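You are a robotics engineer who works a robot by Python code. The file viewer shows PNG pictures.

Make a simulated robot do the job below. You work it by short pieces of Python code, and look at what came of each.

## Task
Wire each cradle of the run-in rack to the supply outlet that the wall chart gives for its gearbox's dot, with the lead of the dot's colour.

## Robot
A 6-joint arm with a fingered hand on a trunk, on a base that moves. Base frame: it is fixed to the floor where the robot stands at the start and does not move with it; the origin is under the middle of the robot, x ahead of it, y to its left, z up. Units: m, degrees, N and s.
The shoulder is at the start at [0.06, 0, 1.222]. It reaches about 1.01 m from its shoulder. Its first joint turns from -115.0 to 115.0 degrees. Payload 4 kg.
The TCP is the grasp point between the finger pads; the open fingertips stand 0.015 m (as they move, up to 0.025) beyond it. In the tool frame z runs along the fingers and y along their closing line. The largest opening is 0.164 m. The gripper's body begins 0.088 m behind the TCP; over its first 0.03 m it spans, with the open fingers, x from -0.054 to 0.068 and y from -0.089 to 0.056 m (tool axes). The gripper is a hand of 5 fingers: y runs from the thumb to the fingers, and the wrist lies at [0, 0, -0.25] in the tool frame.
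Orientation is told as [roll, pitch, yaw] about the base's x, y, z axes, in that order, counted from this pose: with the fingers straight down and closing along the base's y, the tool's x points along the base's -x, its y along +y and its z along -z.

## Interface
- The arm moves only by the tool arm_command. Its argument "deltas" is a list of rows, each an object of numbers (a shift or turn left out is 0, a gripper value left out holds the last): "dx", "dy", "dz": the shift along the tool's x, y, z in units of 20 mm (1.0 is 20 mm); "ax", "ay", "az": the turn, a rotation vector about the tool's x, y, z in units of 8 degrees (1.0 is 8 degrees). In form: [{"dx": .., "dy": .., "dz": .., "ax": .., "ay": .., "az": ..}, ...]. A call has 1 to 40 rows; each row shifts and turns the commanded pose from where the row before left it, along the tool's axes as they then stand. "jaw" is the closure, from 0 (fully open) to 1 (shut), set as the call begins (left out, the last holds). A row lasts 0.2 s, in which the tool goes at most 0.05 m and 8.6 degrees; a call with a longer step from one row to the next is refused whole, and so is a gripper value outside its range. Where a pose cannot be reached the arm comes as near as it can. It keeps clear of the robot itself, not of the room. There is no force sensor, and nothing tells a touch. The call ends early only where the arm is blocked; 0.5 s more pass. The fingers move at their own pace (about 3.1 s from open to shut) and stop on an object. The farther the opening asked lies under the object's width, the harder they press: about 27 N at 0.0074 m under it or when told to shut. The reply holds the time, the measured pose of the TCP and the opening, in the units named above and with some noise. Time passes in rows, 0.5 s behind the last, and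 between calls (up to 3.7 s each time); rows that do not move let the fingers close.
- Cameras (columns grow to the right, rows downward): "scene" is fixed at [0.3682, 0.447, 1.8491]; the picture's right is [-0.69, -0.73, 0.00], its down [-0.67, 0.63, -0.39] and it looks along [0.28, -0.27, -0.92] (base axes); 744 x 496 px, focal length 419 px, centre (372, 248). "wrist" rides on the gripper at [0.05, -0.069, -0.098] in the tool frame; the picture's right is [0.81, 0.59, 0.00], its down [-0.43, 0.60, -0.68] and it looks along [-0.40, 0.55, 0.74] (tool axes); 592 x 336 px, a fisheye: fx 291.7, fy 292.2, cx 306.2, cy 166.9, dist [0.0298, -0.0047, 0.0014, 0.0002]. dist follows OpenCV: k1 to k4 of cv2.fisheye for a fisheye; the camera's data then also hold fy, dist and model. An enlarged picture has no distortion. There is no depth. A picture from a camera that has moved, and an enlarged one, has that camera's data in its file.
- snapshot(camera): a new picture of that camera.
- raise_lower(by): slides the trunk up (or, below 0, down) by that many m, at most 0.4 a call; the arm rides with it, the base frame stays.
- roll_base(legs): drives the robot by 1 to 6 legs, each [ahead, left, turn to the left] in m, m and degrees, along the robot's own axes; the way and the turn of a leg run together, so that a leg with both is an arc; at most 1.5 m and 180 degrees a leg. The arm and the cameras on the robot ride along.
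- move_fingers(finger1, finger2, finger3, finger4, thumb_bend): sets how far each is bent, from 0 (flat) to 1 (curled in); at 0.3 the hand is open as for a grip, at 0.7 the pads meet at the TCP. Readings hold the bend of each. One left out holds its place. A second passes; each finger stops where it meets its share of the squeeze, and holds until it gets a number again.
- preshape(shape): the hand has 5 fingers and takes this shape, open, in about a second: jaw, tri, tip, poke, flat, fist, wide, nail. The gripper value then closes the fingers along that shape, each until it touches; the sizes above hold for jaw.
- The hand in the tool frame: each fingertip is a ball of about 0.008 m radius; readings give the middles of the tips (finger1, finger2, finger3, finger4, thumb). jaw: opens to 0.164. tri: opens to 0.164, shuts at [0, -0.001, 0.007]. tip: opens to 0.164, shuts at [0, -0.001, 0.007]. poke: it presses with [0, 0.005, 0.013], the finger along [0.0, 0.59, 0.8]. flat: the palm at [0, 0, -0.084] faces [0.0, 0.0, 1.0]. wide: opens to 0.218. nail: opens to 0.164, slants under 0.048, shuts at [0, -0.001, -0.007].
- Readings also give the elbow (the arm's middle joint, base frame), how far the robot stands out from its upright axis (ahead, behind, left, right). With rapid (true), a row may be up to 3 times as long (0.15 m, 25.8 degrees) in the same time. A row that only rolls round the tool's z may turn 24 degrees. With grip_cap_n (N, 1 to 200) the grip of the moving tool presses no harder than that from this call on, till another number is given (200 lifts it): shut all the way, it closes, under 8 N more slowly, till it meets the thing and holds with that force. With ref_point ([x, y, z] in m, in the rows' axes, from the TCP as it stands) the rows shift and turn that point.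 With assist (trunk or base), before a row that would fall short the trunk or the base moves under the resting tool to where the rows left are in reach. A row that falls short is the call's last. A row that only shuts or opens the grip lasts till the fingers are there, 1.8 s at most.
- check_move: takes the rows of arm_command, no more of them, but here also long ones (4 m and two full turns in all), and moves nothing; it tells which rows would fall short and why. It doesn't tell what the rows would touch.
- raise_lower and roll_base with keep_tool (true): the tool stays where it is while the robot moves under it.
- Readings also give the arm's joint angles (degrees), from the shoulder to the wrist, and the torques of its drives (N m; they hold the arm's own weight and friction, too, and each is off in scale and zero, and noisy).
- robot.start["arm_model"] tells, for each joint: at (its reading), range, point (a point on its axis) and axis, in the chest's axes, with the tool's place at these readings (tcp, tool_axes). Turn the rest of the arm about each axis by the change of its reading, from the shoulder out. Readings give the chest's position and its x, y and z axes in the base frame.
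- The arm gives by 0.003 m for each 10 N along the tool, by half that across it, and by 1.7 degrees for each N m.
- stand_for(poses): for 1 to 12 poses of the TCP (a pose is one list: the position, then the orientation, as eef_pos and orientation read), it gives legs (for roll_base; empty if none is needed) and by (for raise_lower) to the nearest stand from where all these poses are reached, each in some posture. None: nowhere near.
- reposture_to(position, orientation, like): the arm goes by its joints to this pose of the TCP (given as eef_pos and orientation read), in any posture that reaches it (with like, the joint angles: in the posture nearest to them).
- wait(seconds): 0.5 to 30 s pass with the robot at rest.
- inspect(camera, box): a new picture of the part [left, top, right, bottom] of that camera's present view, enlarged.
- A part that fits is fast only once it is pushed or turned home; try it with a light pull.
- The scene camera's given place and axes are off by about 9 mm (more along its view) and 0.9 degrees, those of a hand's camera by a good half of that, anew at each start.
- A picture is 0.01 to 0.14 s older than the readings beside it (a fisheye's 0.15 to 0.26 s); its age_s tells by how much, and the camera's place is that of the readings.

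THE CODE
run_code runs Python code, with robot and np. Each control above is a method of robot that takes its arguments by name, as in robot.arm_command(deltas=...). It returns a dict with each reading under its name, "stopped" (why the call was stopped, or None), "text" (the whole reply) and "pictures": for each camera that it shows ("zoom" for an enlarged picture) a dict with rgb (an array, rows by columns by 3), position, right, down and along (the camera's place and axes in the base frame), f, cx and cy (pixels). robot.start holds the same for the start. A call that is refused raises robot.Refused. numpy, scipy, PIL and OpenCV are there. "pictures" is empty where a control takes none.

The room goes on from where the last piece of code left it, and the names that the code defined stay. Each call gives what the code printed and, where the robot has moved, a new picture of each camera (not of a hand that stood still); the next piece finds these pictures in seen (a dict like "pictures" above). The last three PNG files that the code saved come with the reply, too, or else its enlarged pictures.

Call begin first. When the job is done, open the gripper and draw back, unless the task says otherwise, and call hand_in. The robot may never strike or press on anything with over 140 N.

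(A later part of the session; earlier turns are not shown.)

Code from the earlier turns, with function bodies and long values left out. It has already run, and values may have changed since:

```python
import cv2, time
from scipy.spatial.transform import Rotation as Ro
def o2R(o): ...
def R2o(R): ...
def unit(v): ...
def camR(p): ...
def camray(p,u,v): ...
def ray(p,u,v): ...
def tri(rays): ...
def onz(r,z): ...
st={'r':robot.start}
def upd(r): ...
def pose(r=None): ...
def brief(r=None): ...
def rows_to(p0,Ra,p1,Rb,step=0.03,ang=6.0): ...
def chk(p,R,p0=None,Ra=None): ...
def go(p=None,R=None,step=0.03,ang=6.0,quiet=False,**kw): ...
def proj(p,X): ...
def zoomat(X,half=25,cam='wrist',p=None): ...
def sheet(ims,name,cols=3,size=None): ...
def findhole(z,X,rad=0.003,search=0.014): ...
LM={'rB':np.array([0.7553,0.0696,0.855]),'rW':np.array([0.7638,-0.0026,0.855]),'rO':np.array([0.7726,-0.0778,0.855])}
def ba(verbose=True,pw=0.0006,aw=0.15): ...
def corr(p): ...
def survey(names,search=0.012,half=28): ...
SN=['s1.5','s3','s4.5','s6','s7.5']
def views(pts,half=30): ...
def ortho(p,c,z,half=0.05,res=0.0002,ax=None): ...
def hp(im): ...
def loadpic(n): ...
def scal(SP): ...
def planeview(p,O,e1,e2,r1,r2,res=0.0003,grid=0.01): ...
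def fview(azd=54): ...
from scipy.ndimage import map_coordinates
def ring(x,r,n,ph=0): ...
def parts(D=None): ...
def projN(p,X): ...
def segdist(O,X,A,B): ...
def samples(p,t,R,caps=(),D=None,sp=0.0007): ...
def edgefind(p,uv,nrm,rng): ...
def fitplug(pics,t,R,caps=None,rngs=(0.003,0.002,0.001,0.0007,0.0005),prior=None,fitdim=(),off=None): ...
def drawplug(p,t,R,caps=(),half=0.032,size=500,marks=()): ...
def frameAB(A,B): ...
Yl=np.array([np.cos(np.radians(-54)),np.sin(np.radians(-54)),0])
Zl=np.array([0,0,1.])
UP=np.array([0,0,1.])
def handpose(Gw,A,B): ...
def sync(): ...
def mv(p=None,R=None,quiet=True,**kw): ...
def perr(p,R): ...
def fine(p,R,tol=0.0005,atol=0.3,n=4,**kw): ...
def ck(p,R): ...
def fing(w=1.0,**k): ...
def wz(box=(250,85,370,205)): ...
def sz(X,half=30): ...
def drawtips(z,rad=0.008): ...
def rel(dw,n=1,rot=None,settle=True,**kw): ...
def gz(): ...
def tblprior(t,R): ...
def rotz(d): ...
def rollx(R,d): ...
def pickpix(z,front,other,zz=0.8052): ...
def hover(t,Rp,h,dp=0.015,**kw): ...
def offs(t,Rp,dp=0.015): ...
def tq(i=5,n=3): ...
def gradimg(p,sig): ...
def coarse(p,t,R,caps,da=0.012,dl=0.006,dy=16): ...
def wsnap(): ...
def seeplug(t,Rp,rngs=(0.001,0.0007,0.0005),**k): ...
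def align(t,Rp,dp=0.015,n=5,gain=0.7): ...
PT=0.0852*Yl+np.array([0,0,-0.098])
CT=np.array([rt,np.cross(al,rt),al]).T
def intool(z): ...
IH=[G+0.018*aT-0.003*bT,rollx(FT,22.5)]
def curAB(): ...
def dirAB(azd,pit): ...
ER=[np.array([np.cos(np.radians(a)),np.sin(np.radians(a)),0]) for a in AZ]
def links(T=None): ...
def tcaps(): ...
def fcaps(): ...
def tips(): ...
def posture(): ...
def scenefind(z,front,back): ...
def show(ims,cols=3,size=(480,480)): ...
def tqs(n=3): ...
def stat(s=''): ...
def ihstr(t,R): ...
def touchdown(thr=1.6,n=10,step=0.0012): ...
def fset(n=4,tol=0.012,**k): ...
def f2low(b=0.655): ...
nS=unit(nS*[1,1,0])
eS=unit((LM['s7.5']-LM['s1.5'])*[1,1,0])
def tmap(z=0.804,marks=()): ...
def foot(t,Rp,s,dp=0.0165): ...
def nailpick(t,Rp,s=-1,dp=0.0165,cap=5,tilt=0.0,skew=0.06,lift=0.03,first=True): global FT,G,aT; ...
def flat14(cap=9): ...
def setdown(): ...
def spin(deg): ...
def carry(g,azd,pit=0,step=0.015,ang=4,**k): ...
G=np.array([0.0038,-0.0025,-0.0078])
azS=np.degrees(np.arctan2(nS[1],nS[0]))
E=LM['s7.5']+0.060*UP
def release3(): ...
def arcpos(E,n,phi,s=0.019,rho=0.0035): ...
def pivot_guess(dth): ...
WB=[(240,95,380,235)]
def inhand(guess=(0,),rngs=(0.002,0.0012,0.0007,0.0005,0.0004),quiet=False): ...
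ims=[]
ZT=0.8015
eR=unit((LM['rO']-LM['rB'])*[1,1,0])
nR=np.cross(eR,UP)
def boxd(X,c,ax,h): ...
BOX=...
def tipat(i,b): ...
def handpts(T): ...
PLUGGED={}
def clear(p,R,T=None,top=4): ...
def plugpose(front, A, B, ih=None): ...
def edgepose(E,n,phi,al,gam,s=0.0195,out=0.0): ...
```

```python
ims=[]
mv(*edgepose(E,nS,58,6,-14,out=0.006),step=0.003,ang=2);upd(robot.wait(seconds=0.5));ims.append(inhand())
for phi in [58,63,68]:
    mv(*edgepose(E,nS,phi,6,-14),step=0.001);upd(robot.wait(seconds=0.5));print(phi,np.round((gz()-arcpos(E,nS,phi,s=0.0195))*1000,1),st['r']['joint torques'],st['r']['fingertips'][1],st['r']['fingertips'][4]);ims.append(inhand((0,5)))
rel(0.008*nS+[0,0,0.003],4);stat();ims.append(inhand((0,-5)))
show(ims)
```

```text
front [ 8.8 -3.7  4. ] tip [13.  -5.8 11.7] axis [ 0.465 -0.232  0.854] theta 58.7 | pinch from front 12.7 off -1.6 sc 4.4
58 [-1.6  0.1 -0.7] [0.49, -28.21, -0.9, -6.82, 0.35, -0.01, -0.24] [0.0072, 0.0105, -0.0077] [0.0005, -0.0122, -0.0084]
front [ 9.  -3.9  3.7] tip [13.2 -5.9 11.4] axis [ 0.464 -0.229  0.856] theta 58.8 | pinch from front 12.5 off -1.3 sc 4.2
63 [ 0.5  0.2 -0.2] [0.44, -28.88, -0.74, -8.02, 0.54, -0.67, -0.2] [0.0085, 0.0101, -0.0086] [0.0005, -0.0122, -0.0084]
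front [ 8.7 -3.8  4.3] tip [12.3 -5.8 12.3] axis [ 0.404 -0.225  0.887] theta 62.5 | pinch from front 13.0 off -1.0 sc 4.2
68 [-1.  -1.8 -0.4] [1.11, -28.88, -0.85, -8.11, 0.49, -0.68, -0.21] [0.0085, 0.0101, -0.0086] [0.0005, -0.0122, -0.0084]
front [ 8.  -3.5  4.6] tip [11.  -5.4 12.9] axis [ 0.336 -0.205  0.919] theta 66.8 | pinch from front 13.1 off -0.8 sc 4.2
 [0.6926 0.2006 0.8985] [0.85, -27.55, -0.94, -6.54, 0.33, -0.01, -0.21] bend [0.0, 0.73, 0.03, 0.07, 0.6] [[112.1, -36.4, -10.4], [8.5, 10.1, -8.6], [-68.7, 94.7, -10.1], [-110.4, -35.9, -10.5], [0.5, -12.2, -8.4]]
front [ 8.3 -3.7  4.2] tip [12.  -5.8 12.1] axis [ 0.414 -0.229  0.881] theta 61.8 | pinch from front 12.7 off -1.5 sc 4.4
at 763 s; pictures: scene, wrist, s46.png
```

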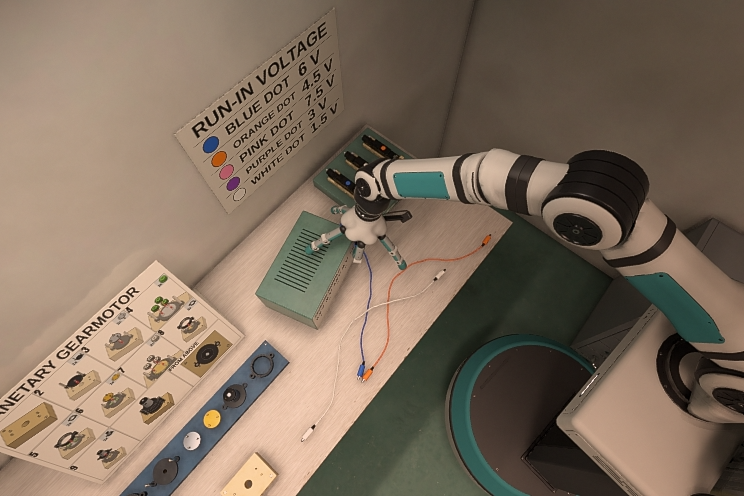

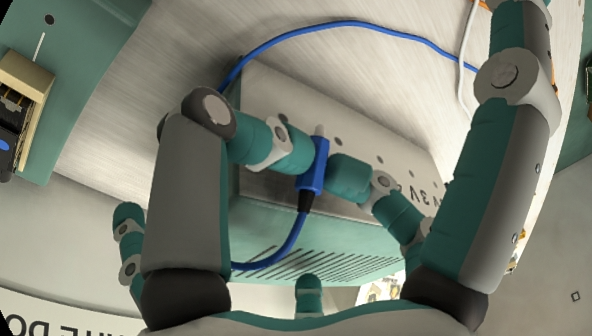

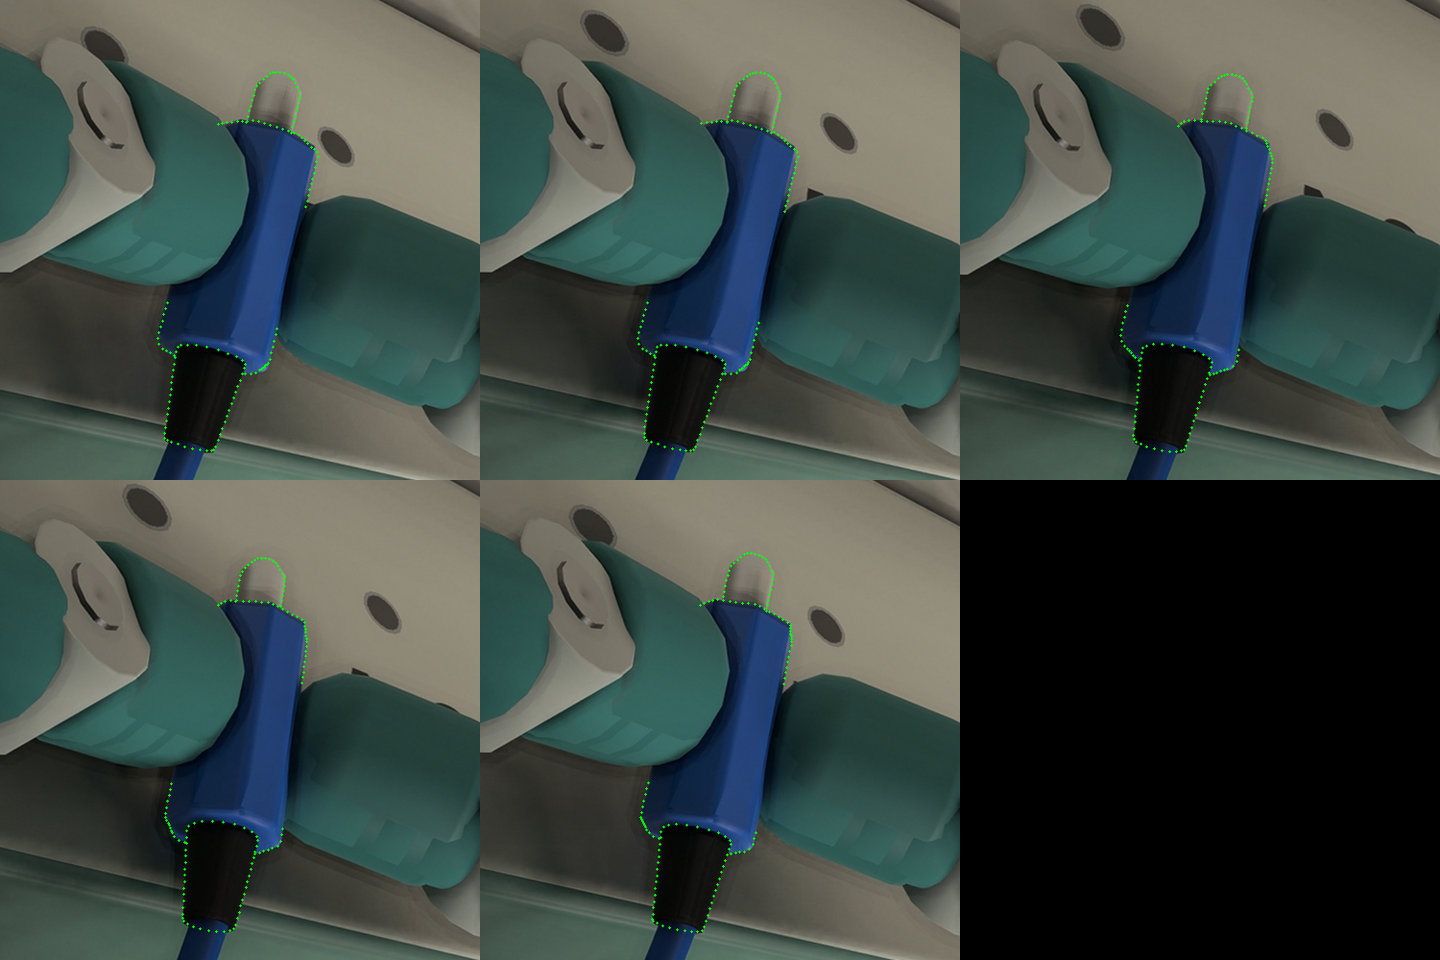

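```python
rel(0.02*nS+[0,0,0.05],6)
fset(8,finger1=0.45);stat();inhand()
A=unit(-UP+np.tan(np.radians(2))*nR)
print(clear(*plugpose(LM['rB'],A,nR)))
p,R=plugpose(LM['rB']+[0,0,0.11],A,nR);print(ck(p,R));mv(p,R,step=0.012,ang=3)
p,R=plugpose(LM['rB']+[0,0,0.03],A,nR);mv(p,R,step=0.01);upd(robot.wait(seconds=0.5));stat();print(st['r']['joint angles'])
WB[0]=(240,70,400,230)
show([inhand((0,-5)),sz(LM['rB'],70)['rgb']])
```

```text
[0.6745 0.1921 0.9479] [0.39, -26.52, -0.83, -6.78, 0.32, -0.01, -0.21] bend [0.45, 0.73, 0.03, 0.07, 0.6] [[55.6, -17.7, 5.9], [8.5, 10.1, -8.6], [-68.7, 94.7, -10.1], [-110.4, -35.9, -10.5], [0.5, -12.2, -8.4]]
front [ 8.3 -3.7  4.3] tip [12.1 -5.8 12.2] axis [ 0.421 -0.235  0.876] theta 61.2 | pinch from front 12.8 off -1.7 sc 5.4
[('th-rack', 1.6), ('f1-table', 2.9), ('f1-rack', 4.8), ('f2-rack', 5.0)]
every row is in reach
 [0.7693 0.0754 0.8792] [0.8, -27.26, -1.17, -5.79, 0.14, -0.58, -0.22] bend [0.45, 0.73, 0.03, 0.07, 0.6] [[55.6, -17.7, 5.9], [8.5, 10.1, -8.6], [-68.7, 94.7, -10.1], [-110.4, -35.9, -10.5], [0.9, -11.0, -8.3]]
[-3.8, 56.7, 0.0, 83.1, 26.0, 15.3, -98.1]
front [ 8.5 -3.9  4.1] tip [12.5 -6.2 11.9] axis [ 0.442 -0.259  0.859] theta 59.2 | pinch from front 12.7 off -1.8 sc 5.2
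at 777 s; pictures: scene, wrist, s47.png
```

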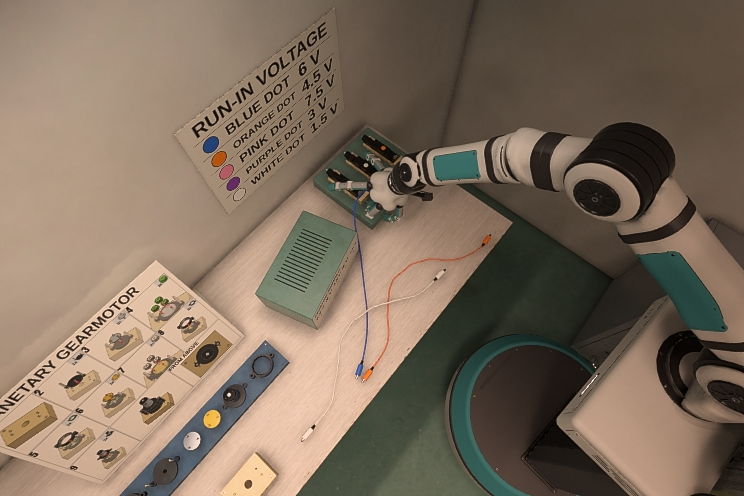

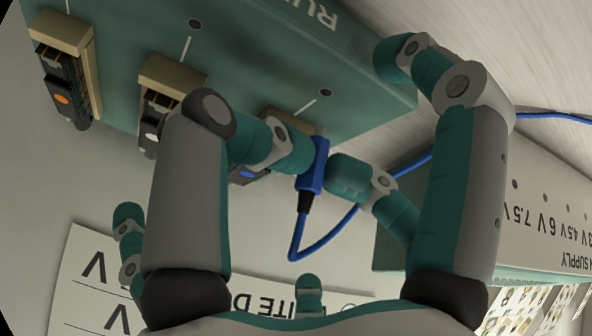

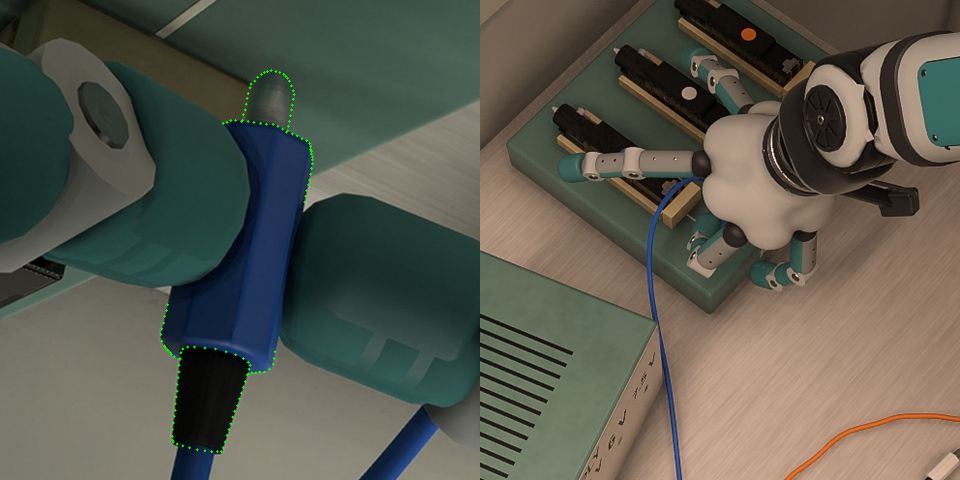

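```python
HOLE={n:(UP,eR,nR,0.0029) for n in('rB','rW','rO')};HOLE.update({n:(nS,eS,UP,0.0032) for n in SN})
BIAS=[0.0]
def occl(z,cp,plug=True):
    H,Wd=z['rgb'].shape[:2];mask=np.ones((H,Wd),np.uint8)
    for A,B,r in cp:
        d=(np.array([A,B])-z['position'])@camR(z)[:,2]
        if d.min()<0.02: continue
        u=projN(z,np.array([A,B]));cv2.line(mask,tuple(int(a) for a in u[0]),tuple(int(a) for a in u[1]),0,int(2*r*z['f']/d.mean()))
    if plug:
        for v in parts():
            h=cv2.convexHull(projN(z,IH[0]+v@IH[1].T).astype(np.int32));cv2.fillConvexPoly(mask,h,0);cv2.polylines(mask,[h],True,0,7)
    return mask
def sight(name,box=(280,85,360,215),fit=True,srch=0.005,guess=(0,)):
    zr=wz(box);z=intool(zr);cp=tcaps()
    if fit: IH[:]=fitplug([z],IH[0],IH[1],[cp],rngs=(0.0012,0.0007,0.0005,0.0004))
    p1,R1=pose();R2=camR(zr)@CT.T;R=Ro.from_matrix([R1,R2]).mean().as_matrix();p=(p1+np.array(zr['position'])-R2@PT)/2
    n,e1,e2,rad=HOLE[name];nt,a1,a2=R.T@n,R.T@e1,R.T@e2;H0=R.T@(LM[name]+BIAS[0]*n-p)
    g=cv2.GaussianBlur(cv2.cvtColor(z['rgb'],cv2.COLOR_RGB2GRAY).astype(np.float32),(0,0),1.0);g=np.log(g+8);mask=occl(z,cp)
    an=np.arange(40)*2*np.pi/40;cir=np.cos(an)[:,None]*a1+np.sin(an)[:,None]*a2
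    def score(c):
        ui=projN(z,c+cir*(rad-0.0005));uo=projN(z,c+cir*(rad+0.0005))
        f=lambda im,u,o:map_coordinates(im,[u[:,1],u[:,0]],order=o,mode='nearest')
        m=f(mask,ui,0)*f(mask,uo,0);return (np.clip(f(g,uo,1)-f(g,ui,1),-1,1)*m).sum(),m.sum()
    c=H0
    for rg,stp in((srch,0.0004),(0.0005,0.0001)):
        gr=[c+i*a1+j*a2 for i in np.arange(-rg,rg+1e-9,stp) for j in np.arange(-rg,rg+1e-9,stp)];sc=[score(x)[0] for x in gr];c=gr[int(np.argmax(sc))]
    s,m=score(c);a=IH[1][:,0];tip=IH[0]+0.009*a;d=R@(c-tip);aw=R@a
    im=z['rgb'].copy()
    for u in projN(z,c+cir*rad): cv2.circle(im,tuple(int(round(x)) for x in u),1,(255,0,0),-1)
    for o in samples(z,*IH,cp): cv2.circle(im,tuple(int(round(x)) for x in projN(z,(IH[0]+IH[1]@o[5])[None])[0]),1,(0,255,0),-1)
    out=dict(d=d,lat=d-(d@n)*n,h=-d@n,axis=aw,im=im,score=s,vis=m,R=R,c=c,z=z,dev=R@(c-H0))
    print(f"h {out['h']*1000:.1f} off e1 {d@e1*1000:.1f} e2 {d@e2*1000:.1f} | lean e1 {np.degrees(aw@e1):.1f} e2 {np.degrees(aw@e2):.1f} | hole score {s:.0f}/{m} dev {np.round(out['dev']@np.array([e1,e2]).T*1000,1)} | theta {np.degrees(np.arcsin(a[2])):.1f} grip {(IH[0]-G)@a*1000:.1f} | tq",st['r']['joint torques'])
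    return out
o=sight('rB',box=(270,70,380,215));ims=[o['im']]
A=unit(-UP+np.tan(np.radians(2))*nR)
p,R=plugpose(LM['rB']+[0,0,0.016],A,nR);mv(p,R,step=0.005);upd(robot.wait(seconds=0.5));o=sight('rB');ims.append(o['im'])
rel(o['lat']*0.8+[0,0,-0.003],2);o=sight('rB');ims.append(o['im'])
show(ims,3,(590,590))
```

```text
h 20.3 off e1 0.9 e2 -0.0 | lean e1 0.9 e2 3.8 | hole score 37/40 dev [-0.6  0.7] | theta 59.0 grip 12.8 | tq [0.8, -27.26, -1.17, -5.79, 0.14, -0.58, -0.22]
h 8.3 off e1 -2.5 e2 -2.1 | lean e1 -0.0 e2 2.0 | hole score 17/40 dev [-0.9 -1. ] | theta 59.0 grip 12.7 | tq [0.46, -26.99, -0.76, -6.36, 0.17, -0.44, -0.25]
h 5.3 off e1 -0.3 e2 -0.2 | lean e1 0.1 e2 2.1 | hole score 16/40 dev [-0.6 -1.4] | theta 58.8 grip 12.7 | tq [0.66, -27.36, -0.71, -6.13, 0.18, -0.46, -0.22]
at 780 s; pictures: scene, wrist, s48.png
```

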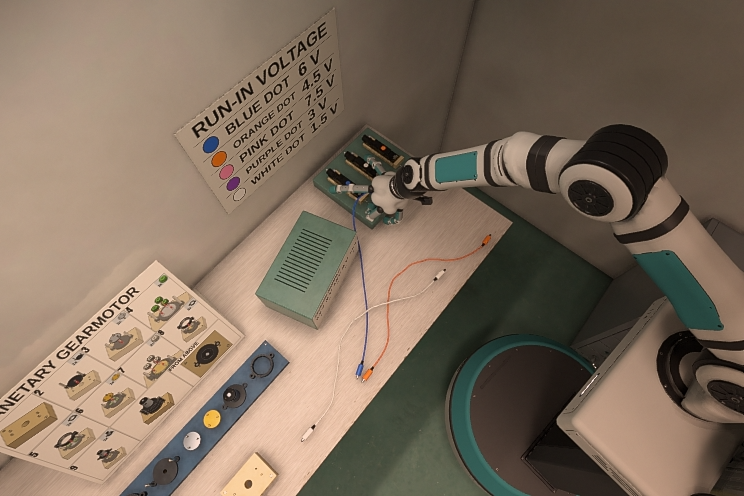

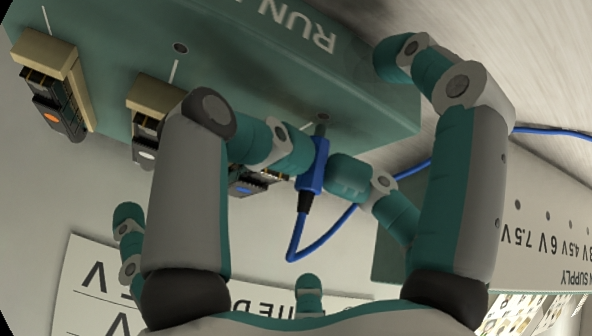

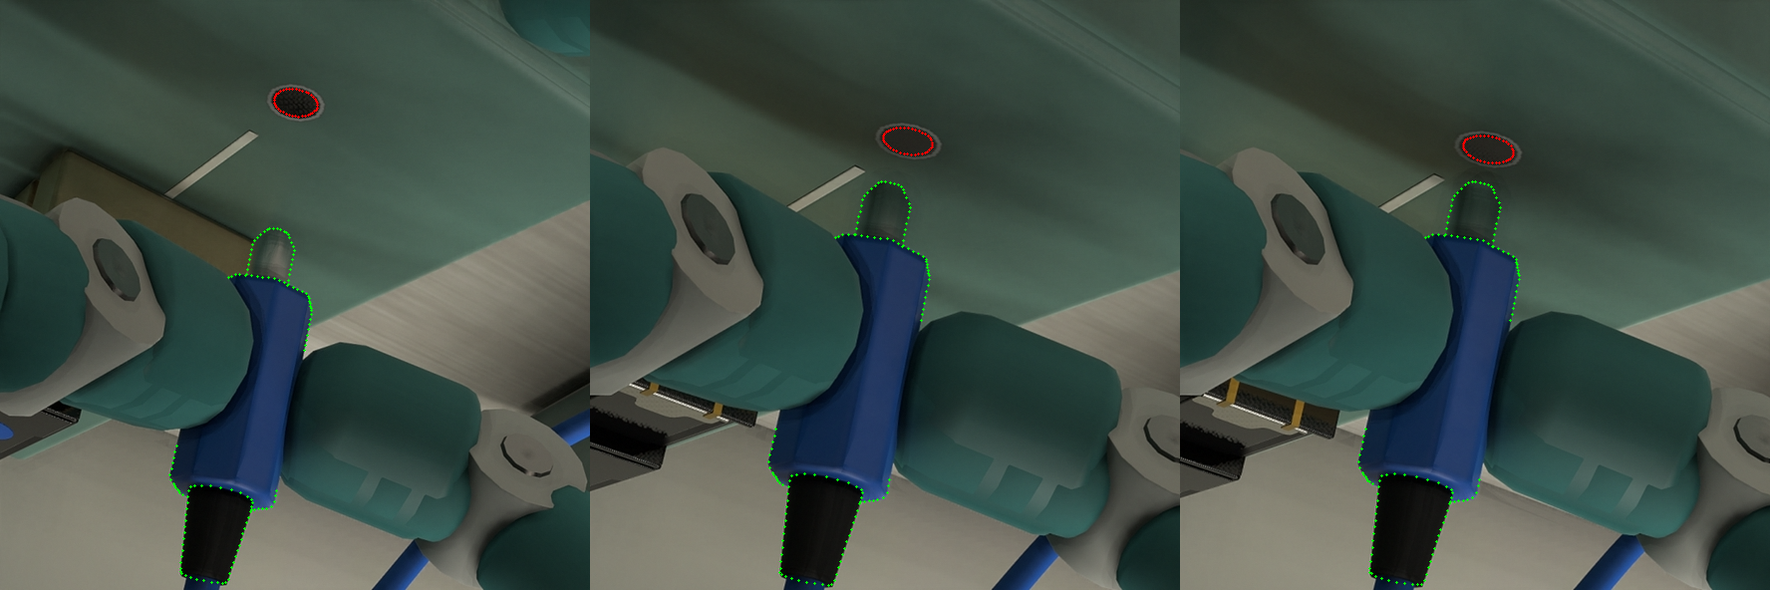

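```python
AM=robot.start['arm_model']
def fk(q=None):
    q=np.array(st['r']['joint angles']) if q is None else q;R=np.eye(3);t=np.zeros(3);ax=[];pt=[]
    for i in range(7):
        a=np.array(AM['axis'][i]);p=np.array(AM['point'][i]);ax.append(R@a);pt.append(R@p+t)
        if np.linalg.norm(a)>0:
            Ri=Ro.from_rotvec(unit(a)*np.radians(q[i]-AM['at'][i])).as_matrix();t=t+R@(p-Ri@p);R=R@Ri
    return R@np.array(AM['tcp'])+t,np.array(ax),np.array(pt)
def force(dq):
    tcp,ax,pt=fk();J=np.cross(ax,tcp-pt);w=1/np.array([0.2,0.35,9,0.3,0.03,0.04,0.03])
    return np.linalg.lstsq(J*w[:,None],-dq*w,rcond=None)[0]   # force on the tool
q0=tqs(4);ims=[]
for i in range(6):
    rel(o['lat']*0.6+[0,0,-0.0012]);o=sight('rB');f=force(tqs(2)-q0);print('   F',np.round(f,1));ims.append(o['im'][60:360,150:450])
    if f[2]>1.2: break
show(ims,6,(300,300))
```

```text
h 5.1 off e1 -0.1 e2 0.1 | lean e1 0.1 e2 2.1 | hole score 19/40 dev [-0.6 -1.5] | theta 58.8 grip 12.7 | tq [0.46, -27.25, -0.73, -5.96, 0.19, -0.42, -0.25]
   F [ 0.3  0.  -0.6]
h 4.6 off e1 -0.5 e2 -0.4 | lean e1 0.1 e2 2.2 | hole score 20/40 dev [-1.3 -1.9] | theta 58.8 grip 12.7 | tq [0.5, -27.06, -0.65, -5.96, 0.11, -0.43, -0.22]
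   F [ 0.2  0.2 -0.2]
h 1.5 off e1 1.1 e2 1.2 | lean e1 0.0 e2 2.2 | hole score 26/33 dev [-1.7 -0.4] | theta 58.8 grip 12.7 | tq [0.62, -27.34, -0.9, -5.96, 0.15, -0.38, -0.24]
   F [ 0.3  0.2 -0.4]
h 0.3 off e1 -0.2 e2 -0.6 | lean e1 0.9 e2 5.1 | hole score 12/14 dev [0.7 0.5] | theta 55.8 grip 12.7 | tq [-0.61, -26.99, -0.73, -5.9, 0.18, -0.15, -0.13]
   F [ 0.4 -1.8  0.1]
h 0.0 off e1 0.3 e2 0.4 | lean e1 1.7 e2 5.2 | hole score 6/24 dev [1.4 1.9] | theta 55.5 grip 12.6 | tq [-0.85, -25.8, -0.73, -5.38, 0.23, 0.16, -0.22]
   F [ 0.3 -2.5  1.7]
at 792 s; pictures: scene, wrist, s49.png
```

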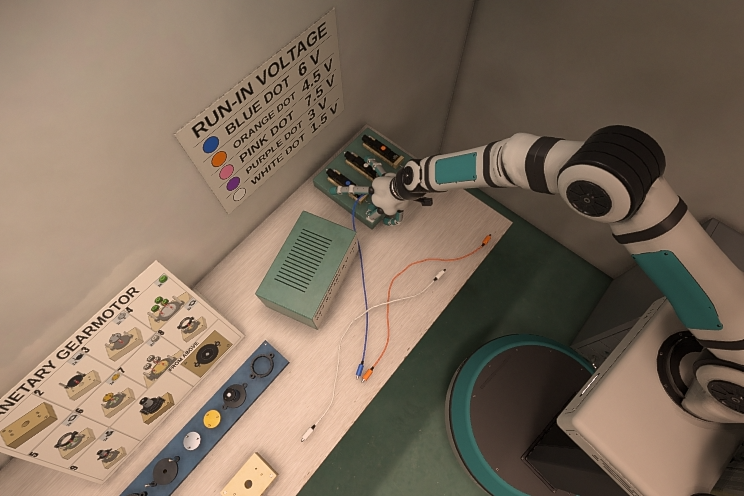

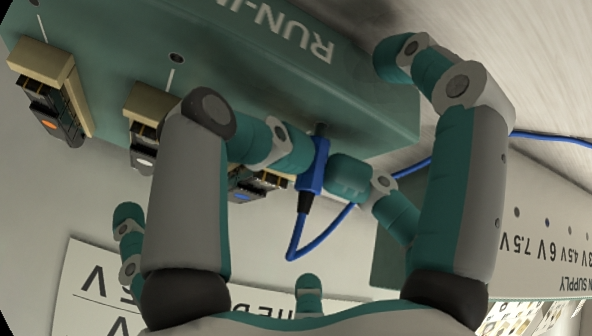

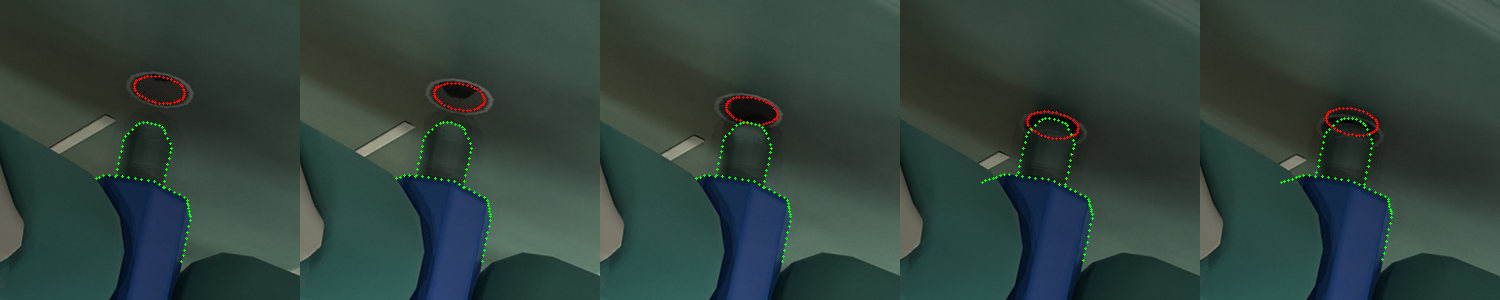

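```python
def close(box=(298,105,346,153),gain=2.6):
    z=wz(box);return np.clip((z['rgb']/255.)**0.8*gain*0.8*255,0,255).astype(np.uint8)
print(np.round(force(tqs(6)-q0),1))
show([close()],1,(700,700))
```

```text
[ 0.7 -2.3  1.2]
at 795 s; pictures: scene, wrist, s50.png
```

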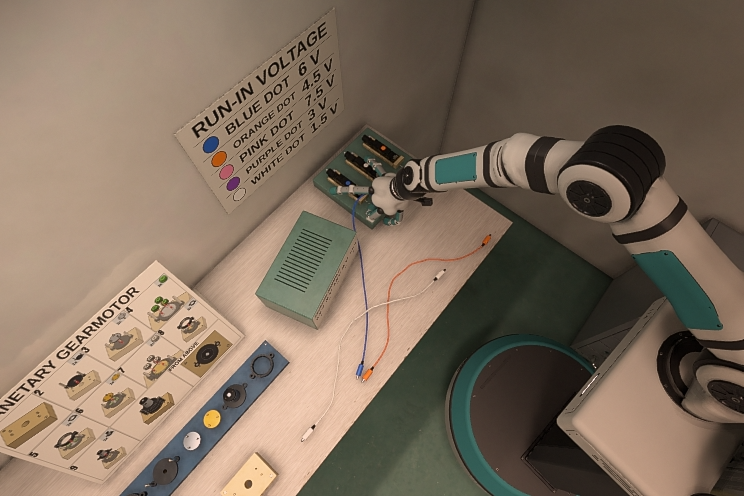

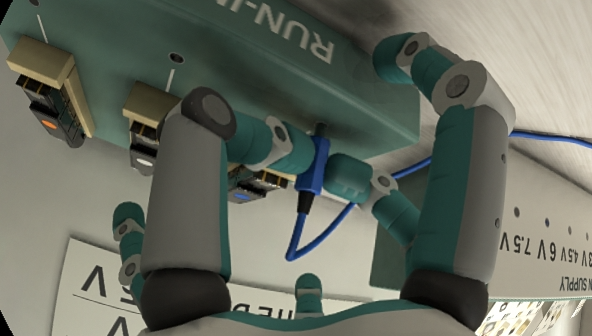

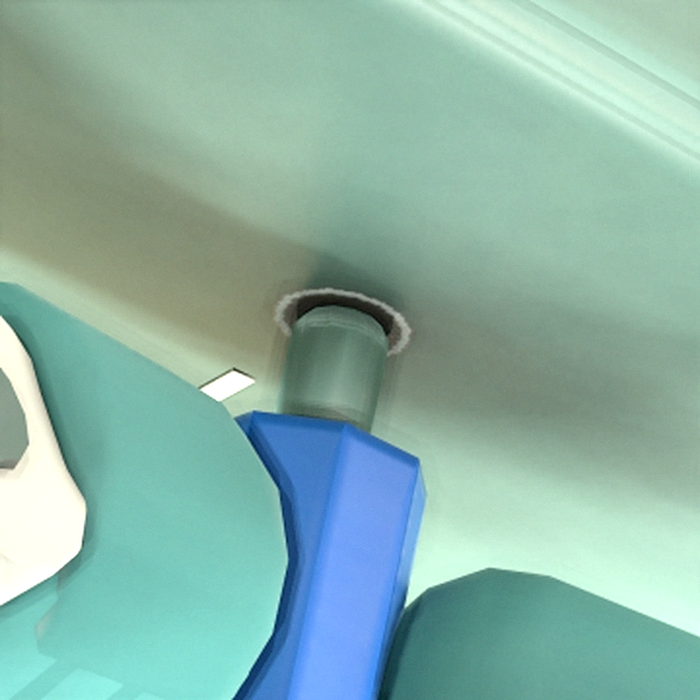

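```python
def lite(name):
    z=intool(wz((280,85,360,215)));cp=tcaps();IH[:]=fitplug([z],IH[0],IH[1],[cp],rngs=(0.0012,0.0007,0.0005,0.0004));p,R=pose()
    n,e1,e2,rad=HOLE[name];a=IH[1][:,0];fr=p+R@IH[0]-LM[name];aw=R@a
    print(f"gap {fr@n*1000:.1f} front e1 {fr@e1*1000:.1f} e2 {fr@e2*1000:.1f} | lean e1 {np.degrees(aw@e1):.1f} e2 {np.degrees(aw@e2):.1f} | ih {np.round(IH[0]*1000,1)} theta {np.degrees(np.arcsin(a[2])):.1f} grip {(IH[0]-G)@a*1000:.1f}",end=' ')
    dq=tqs(3)-q0;f=force(dq);print('F',np.round(f,1),'dq',np.round(dq[[0,1,3,4,5,6]],2));return f
ims=[]
for d in [(-0.0006,-0.0011,-0.0005),(0,0,-0.0012),(0,0,-0.0012)]:
    rel(d);f=lite('rB');ims.append(close())
    if f[2]>6: break
show(ims)
```

```text
gap 8.2 front e1 0.6 e2 1.0 | lean e1 -0.2 e2 2.8 | ih [ 8.3 -3.7  3.8] theta 58.3 grip 12.2 F [ 0.4 -0.4  2.1] dq [-0.25  1.74  0.94 -0.02  0.31  0.01]
gap 8.2 front e1 0.6 e2 1.0 | lean e1 -0.4 e2 2.6 | ih [ 8.3 -3.7  3.7] theta 58.4 grip 12.1 F [ 0.4 -0.4  2.2] dq [-0.3   1.75  1.13 -0.02  0.3   0.01]
gap 8.5 front e1 -0.8 e2 1.0 | lean e1 -0.3 e2 3.6 | ih [ 8.2 -3.7  3.5] theta 57.4 grip 11.9 F [-0.1 -0.6  3.2] dq [-0.33  2.35  1.15 -0.02  0.32  0.02]
at 802 s; pictures: scene, wrist, s51.png
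```

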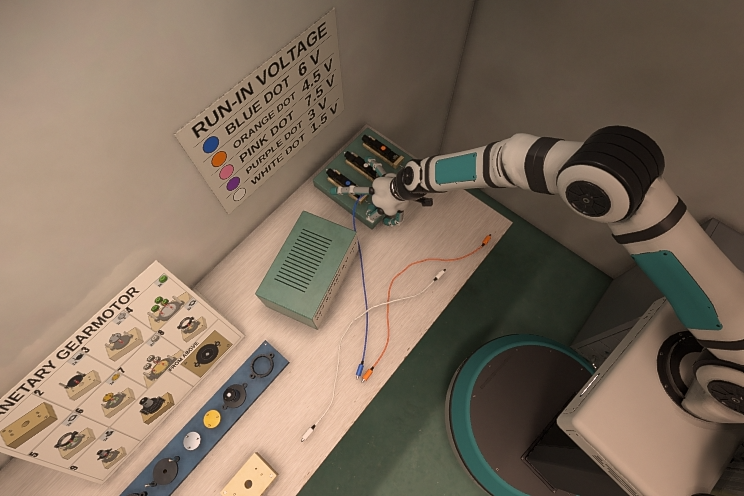

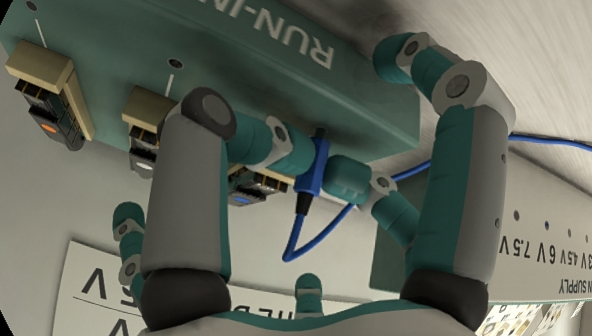

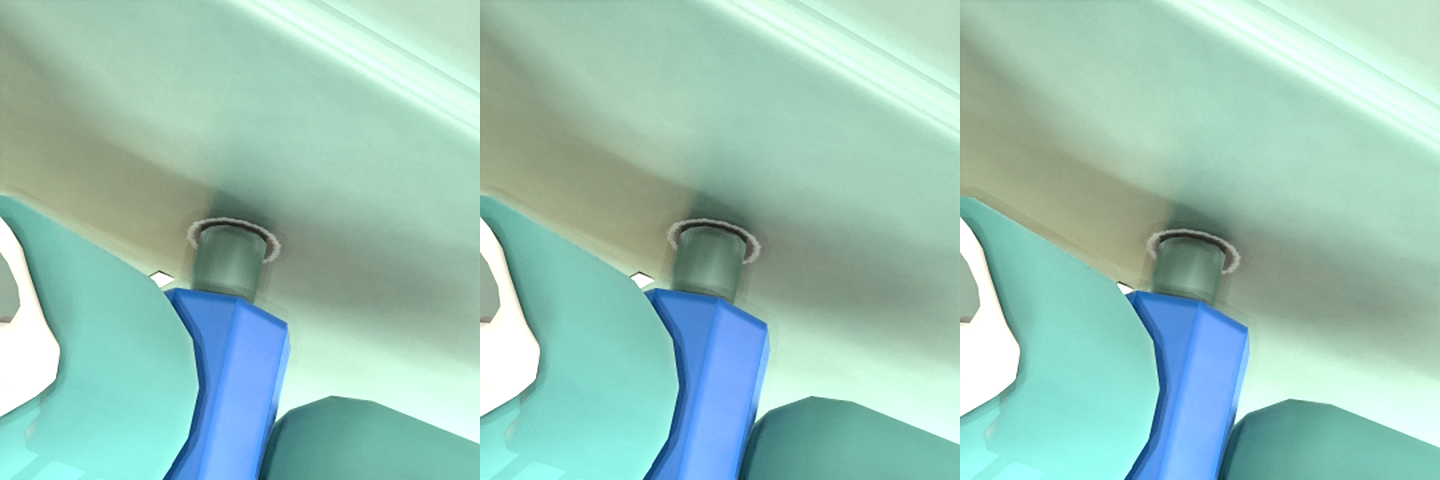

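```python
ims=[]
for i in range(6):
    rel([-0.0002,-0.0002,-0.0015]);f=lite('rB');ims.append(close())
    if f[2]>9 or (IH[0]-G)@IH[1][:,0]<0.0102: break
show(ims)
```

```text
gap 8.4 front e1 -0.3 e2 -0.1 | lean e1 -0.7 e2 4.3 | ih [ 8.  -3.4  3. ] theta 56.8 grip 11.3 F [-0.2 -0.5  4.2] dq [-0.28  3.03  1.38 -0.05  0.35  0.02]
gap 7.4 front e1 0.1 e2 0.4 | lean e1 -1.2 e2 5.1 | ih [ 7.8 -3.2  2.8] theta 56.2 grip 11.0 F [-0.6 -0.4  5.2] dq [-0.17  3.57  1.74 -0.06  0.33  0.01]
gap 6.7 front e1 -1.1 e2 0.9 | lean e1 -1.7 e2 5.2 | ih [ 7.4 -2.9  2.5] theta 56.2 grip 10.4 F [-1.1 -0.3  6.2] dq [-0.05  4.12  1.73 -0.08  0.28 -0.02]
gap 6.7 front e1 0.4 e2 -0.3 | lean e1 -1.8 e2 6.4 | ih [ 6.9 -2.6  1.7] theta 55.0 grip 9.4 F [-1.5 -0.4  7. ] dq [-0.22  4.46  1.82 -0.1   0.27  0.03]
at 812 s; pictures: scene, wrist, s52.png
```

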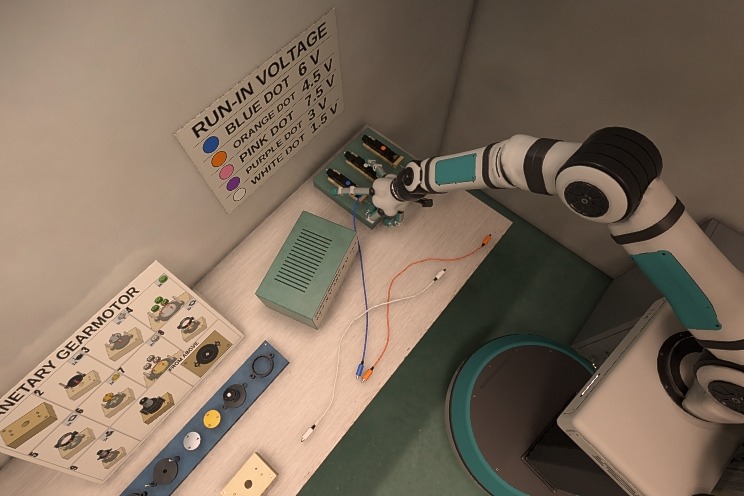

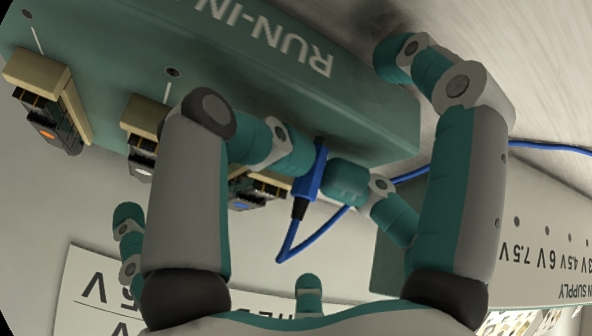

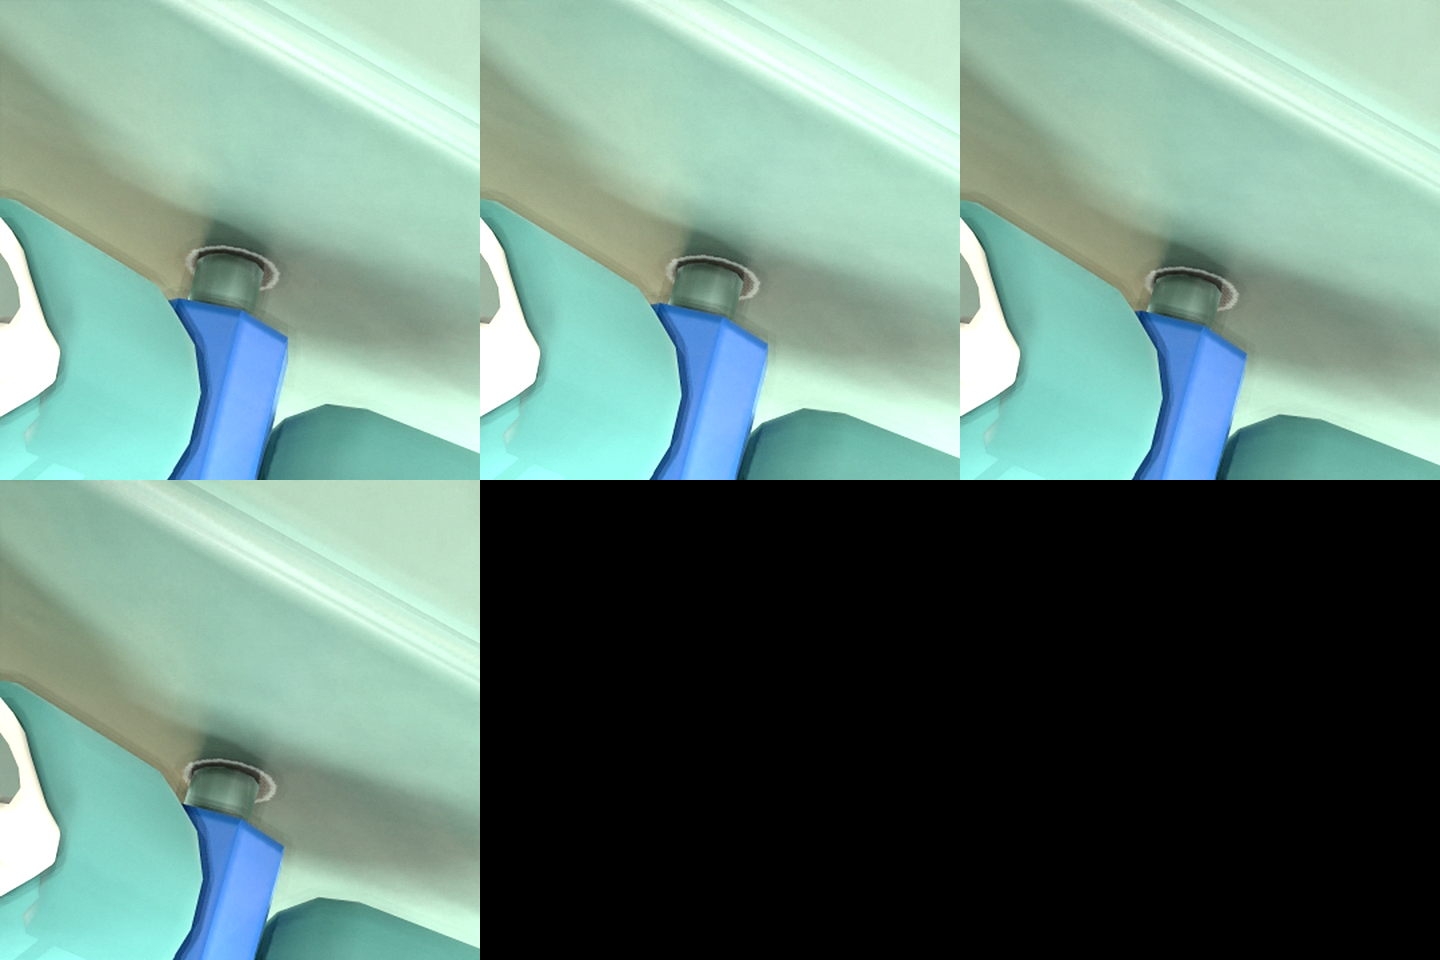

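```python
tips();ims=[]
rel([0,0,0],grip_cap_n=25);upd(robot.wait(seconds=1));tips();f=lite('rB');ims.append(close())
for i in range(2):
    rel(0.0012*nR-0.0004*eR);f=lite('rB');ims.append(close())
tips()
show(ims)
```

```text
bend [0.45, 0.74, 0.03, 0.07, 0.6] [[55.6, -17.7, 5.9], [5.5, 11.6, -9.5], [-68.7, 94.7, -10.1], [-110.4, -35.9, -10.5], [0.2, -11.7, -9.4]]
bend [0.45, 0.74, 0.03, 0.07, 0.6] [[55.6, -17.7, 5.9], [5.5, 11.6, -9.5], [-68.7, 94.7, -10.1], [-110.4, -35.9, -10.5], [0.2, -11.7, -9.4]]
gap 6.6 front e1 0.4 e2 -0.3 | lean e1 -1.7 e2 6.7 | ih [ 6.9 -2.6  1.7] theta 54.7 grip 9.4 F [-1.2 -0.1  6.8] dq [ 0.03  4.45  1.98 -0.12  0.27  0.  ]
gap 5.1 front e1 -1.3 e2 1.5 | lean e1 -1.8 e2 5.3 | ih [ 6.2 -2.4  1.7] theta 55.9 grip 9.1 F [ 0.8 -0.1  5.6] dq [-0.06  4.38  2.43 -0.12  0.56  0.  ]
gap 5.0 front e1 1.9 e2 4.1 | lean e1 -2.6 e2 2.1 | ih [ 5.6 -4.3  1.1] theta 59.5 grip 8.9 F [-1.1 -1.4  2.9] dq [-0.79  1.64  0.58  0.06  0.21  0.02]
bend [0.45, 0.74, 0.03, 0.07, 0.6] [[55.6, -17.7, 5.9], [6.0, 9.5, -9.1], [-68.7, 94.7, -10.1], [-110.4, -35.9, -10.5], [0.2, -11.7, -9.4]]
at 820 s; pictures: scene, wrist, s53.png
```

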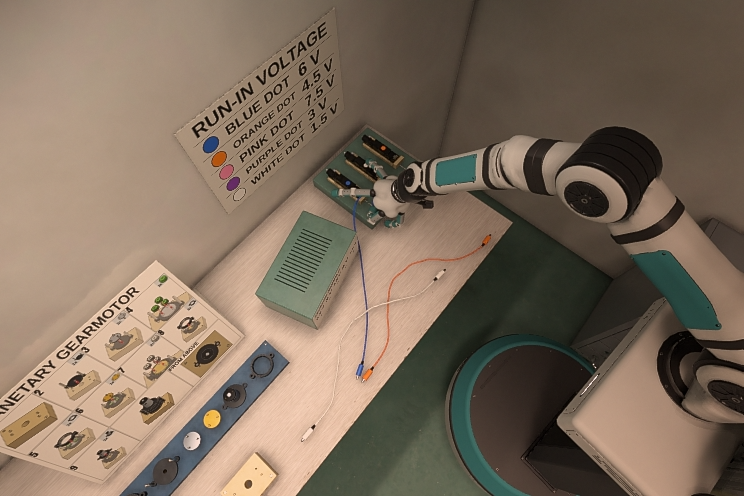

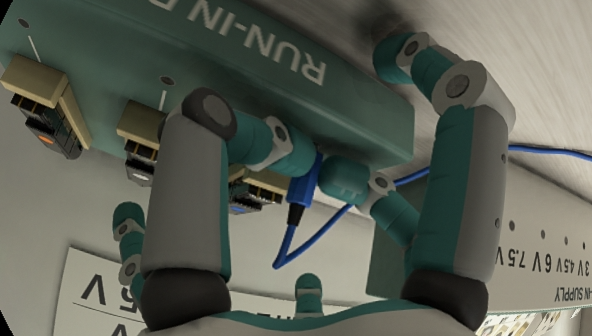

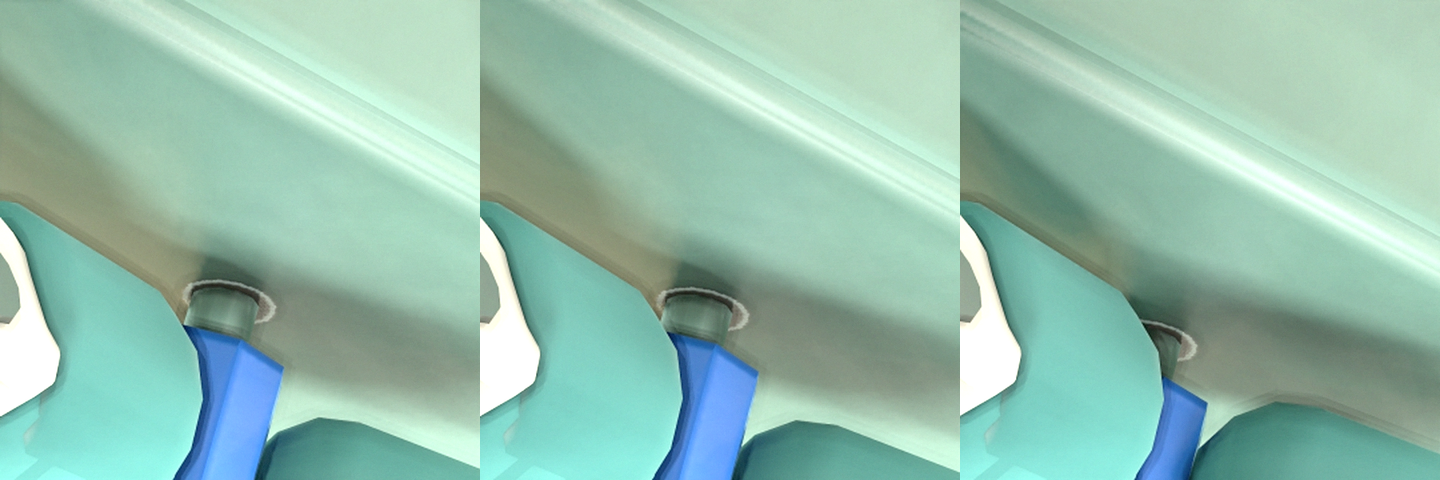

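```python
ims=[]
for i in range(4):
    rel([0.0003,0.0003,0.0009]);f=lite('rB');ims.append(close((290,115,350,175)))
    if f[2]<-1.0: break
show(ims,4)
```

```text
gap 5.0 front e1 2.3 e2 4.3 | lean e1 -2.7 e2 2.4 | ih [ 5.9 -4.9  1.1] theta 59.3 grip 9.1 F [-2.5 -0.9  0.7] dq [-0.42 -0.43 -1.    0.08 -0.28 -0.03]
gap 4.4 front e1 1.7 e2 3.3 | lean e1 -2.1 e2 3.5 | ih [ 5.5 -4.3  2.2] theta 58.1 grip 9.7 F [-2.4 -0.7  1. ] dq [-0.25 -0.13 -0.87  0.08 -0.26 -0.01]
gap 4.4 front e1 2.8 e2 4.9 | lean e1 -1.9 e2 3.4 | ih [ 6.3 -5.7  1. ] theta 58.3 grip 9.5 F [-2.  -0.5 -1. ] dq [-0.24 -1.52 -1.34  0.1  -0.36  0.01]
at 828 s; pictures: scene, wrist, s54.png
```

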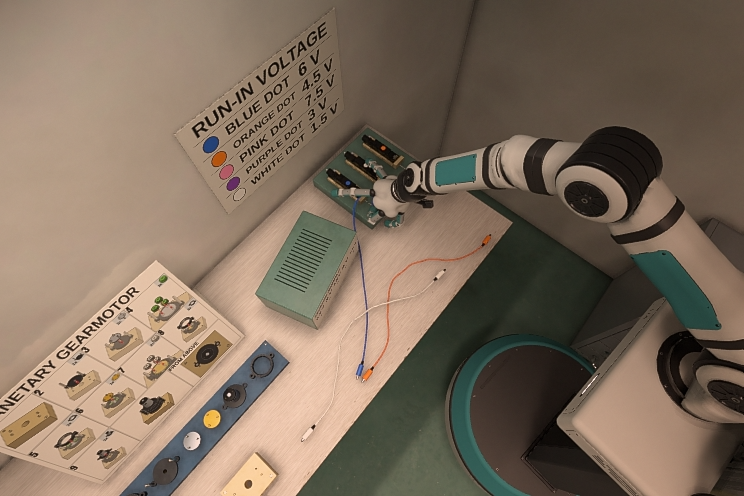

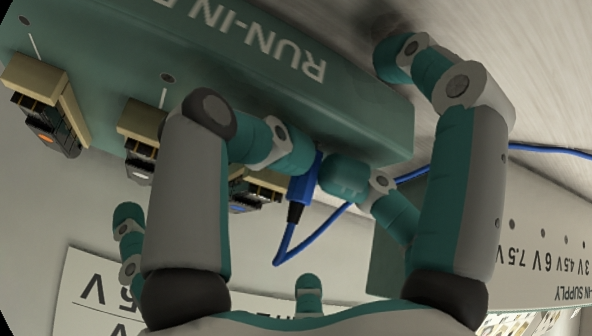

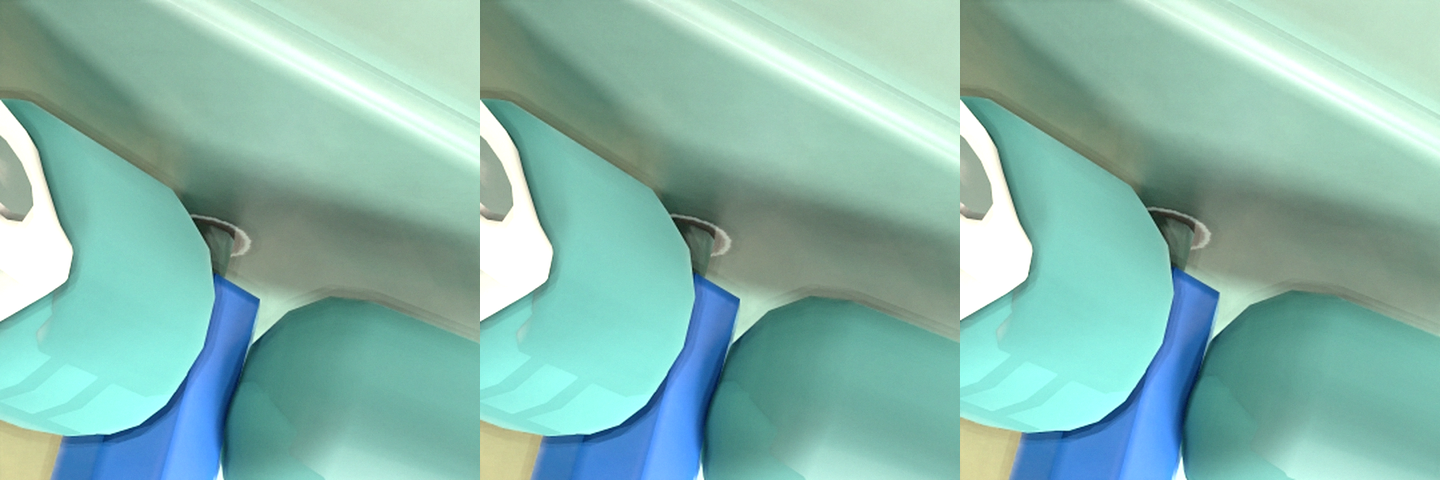

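```python
rel([0,0,-0.0012])
p,R=pose();d=R.T@np.array([0,0,0.005])/0.02
upd(robot.arm_command(deltas=[{},{}]+[dict(dx=d[0],dy=d[1],dz=d[2])]*3,jaw=0.72,grip_cap_n=200));stat()
upd(robot.wait(seconds=2));stat()
show([close((280,70,380,170),2.0),wz((230,60,410,240))['rgb'],sz(LM['rB'],50)['rgb']])
```

```text
[0.7656 0.0733 0.8666] [0.25, -26.4, -0.65, -6.52, 0.2, -0.47, -0.27] bend [0.0, 0.73, 0.49, 0.0, 0.49] [[113.8, -36.6, -11.1], [8.4, 10.8, -6.6], [-28.8, 41.2, 7.3], [-113.1, -36.8, -11.2], [-0.1, -38.1, -1.0]]
 [0.766  0.0734 0.8667] [0.38, -26.91, -0.58, -5.55, 0.15, -0.43, -0.23] bend [0.0, 0.63, 0.63, 0.0, 0.52] [[113.8, -36.6, -11.1], [18.0, 24.8, -8.1], [-19.6, 24.7, -6.9], [-113.1, -36.8, -11.2], [0.3, -31.3, -7.8]]
at 832 s; pictures: scene, wrist, s55.png
```

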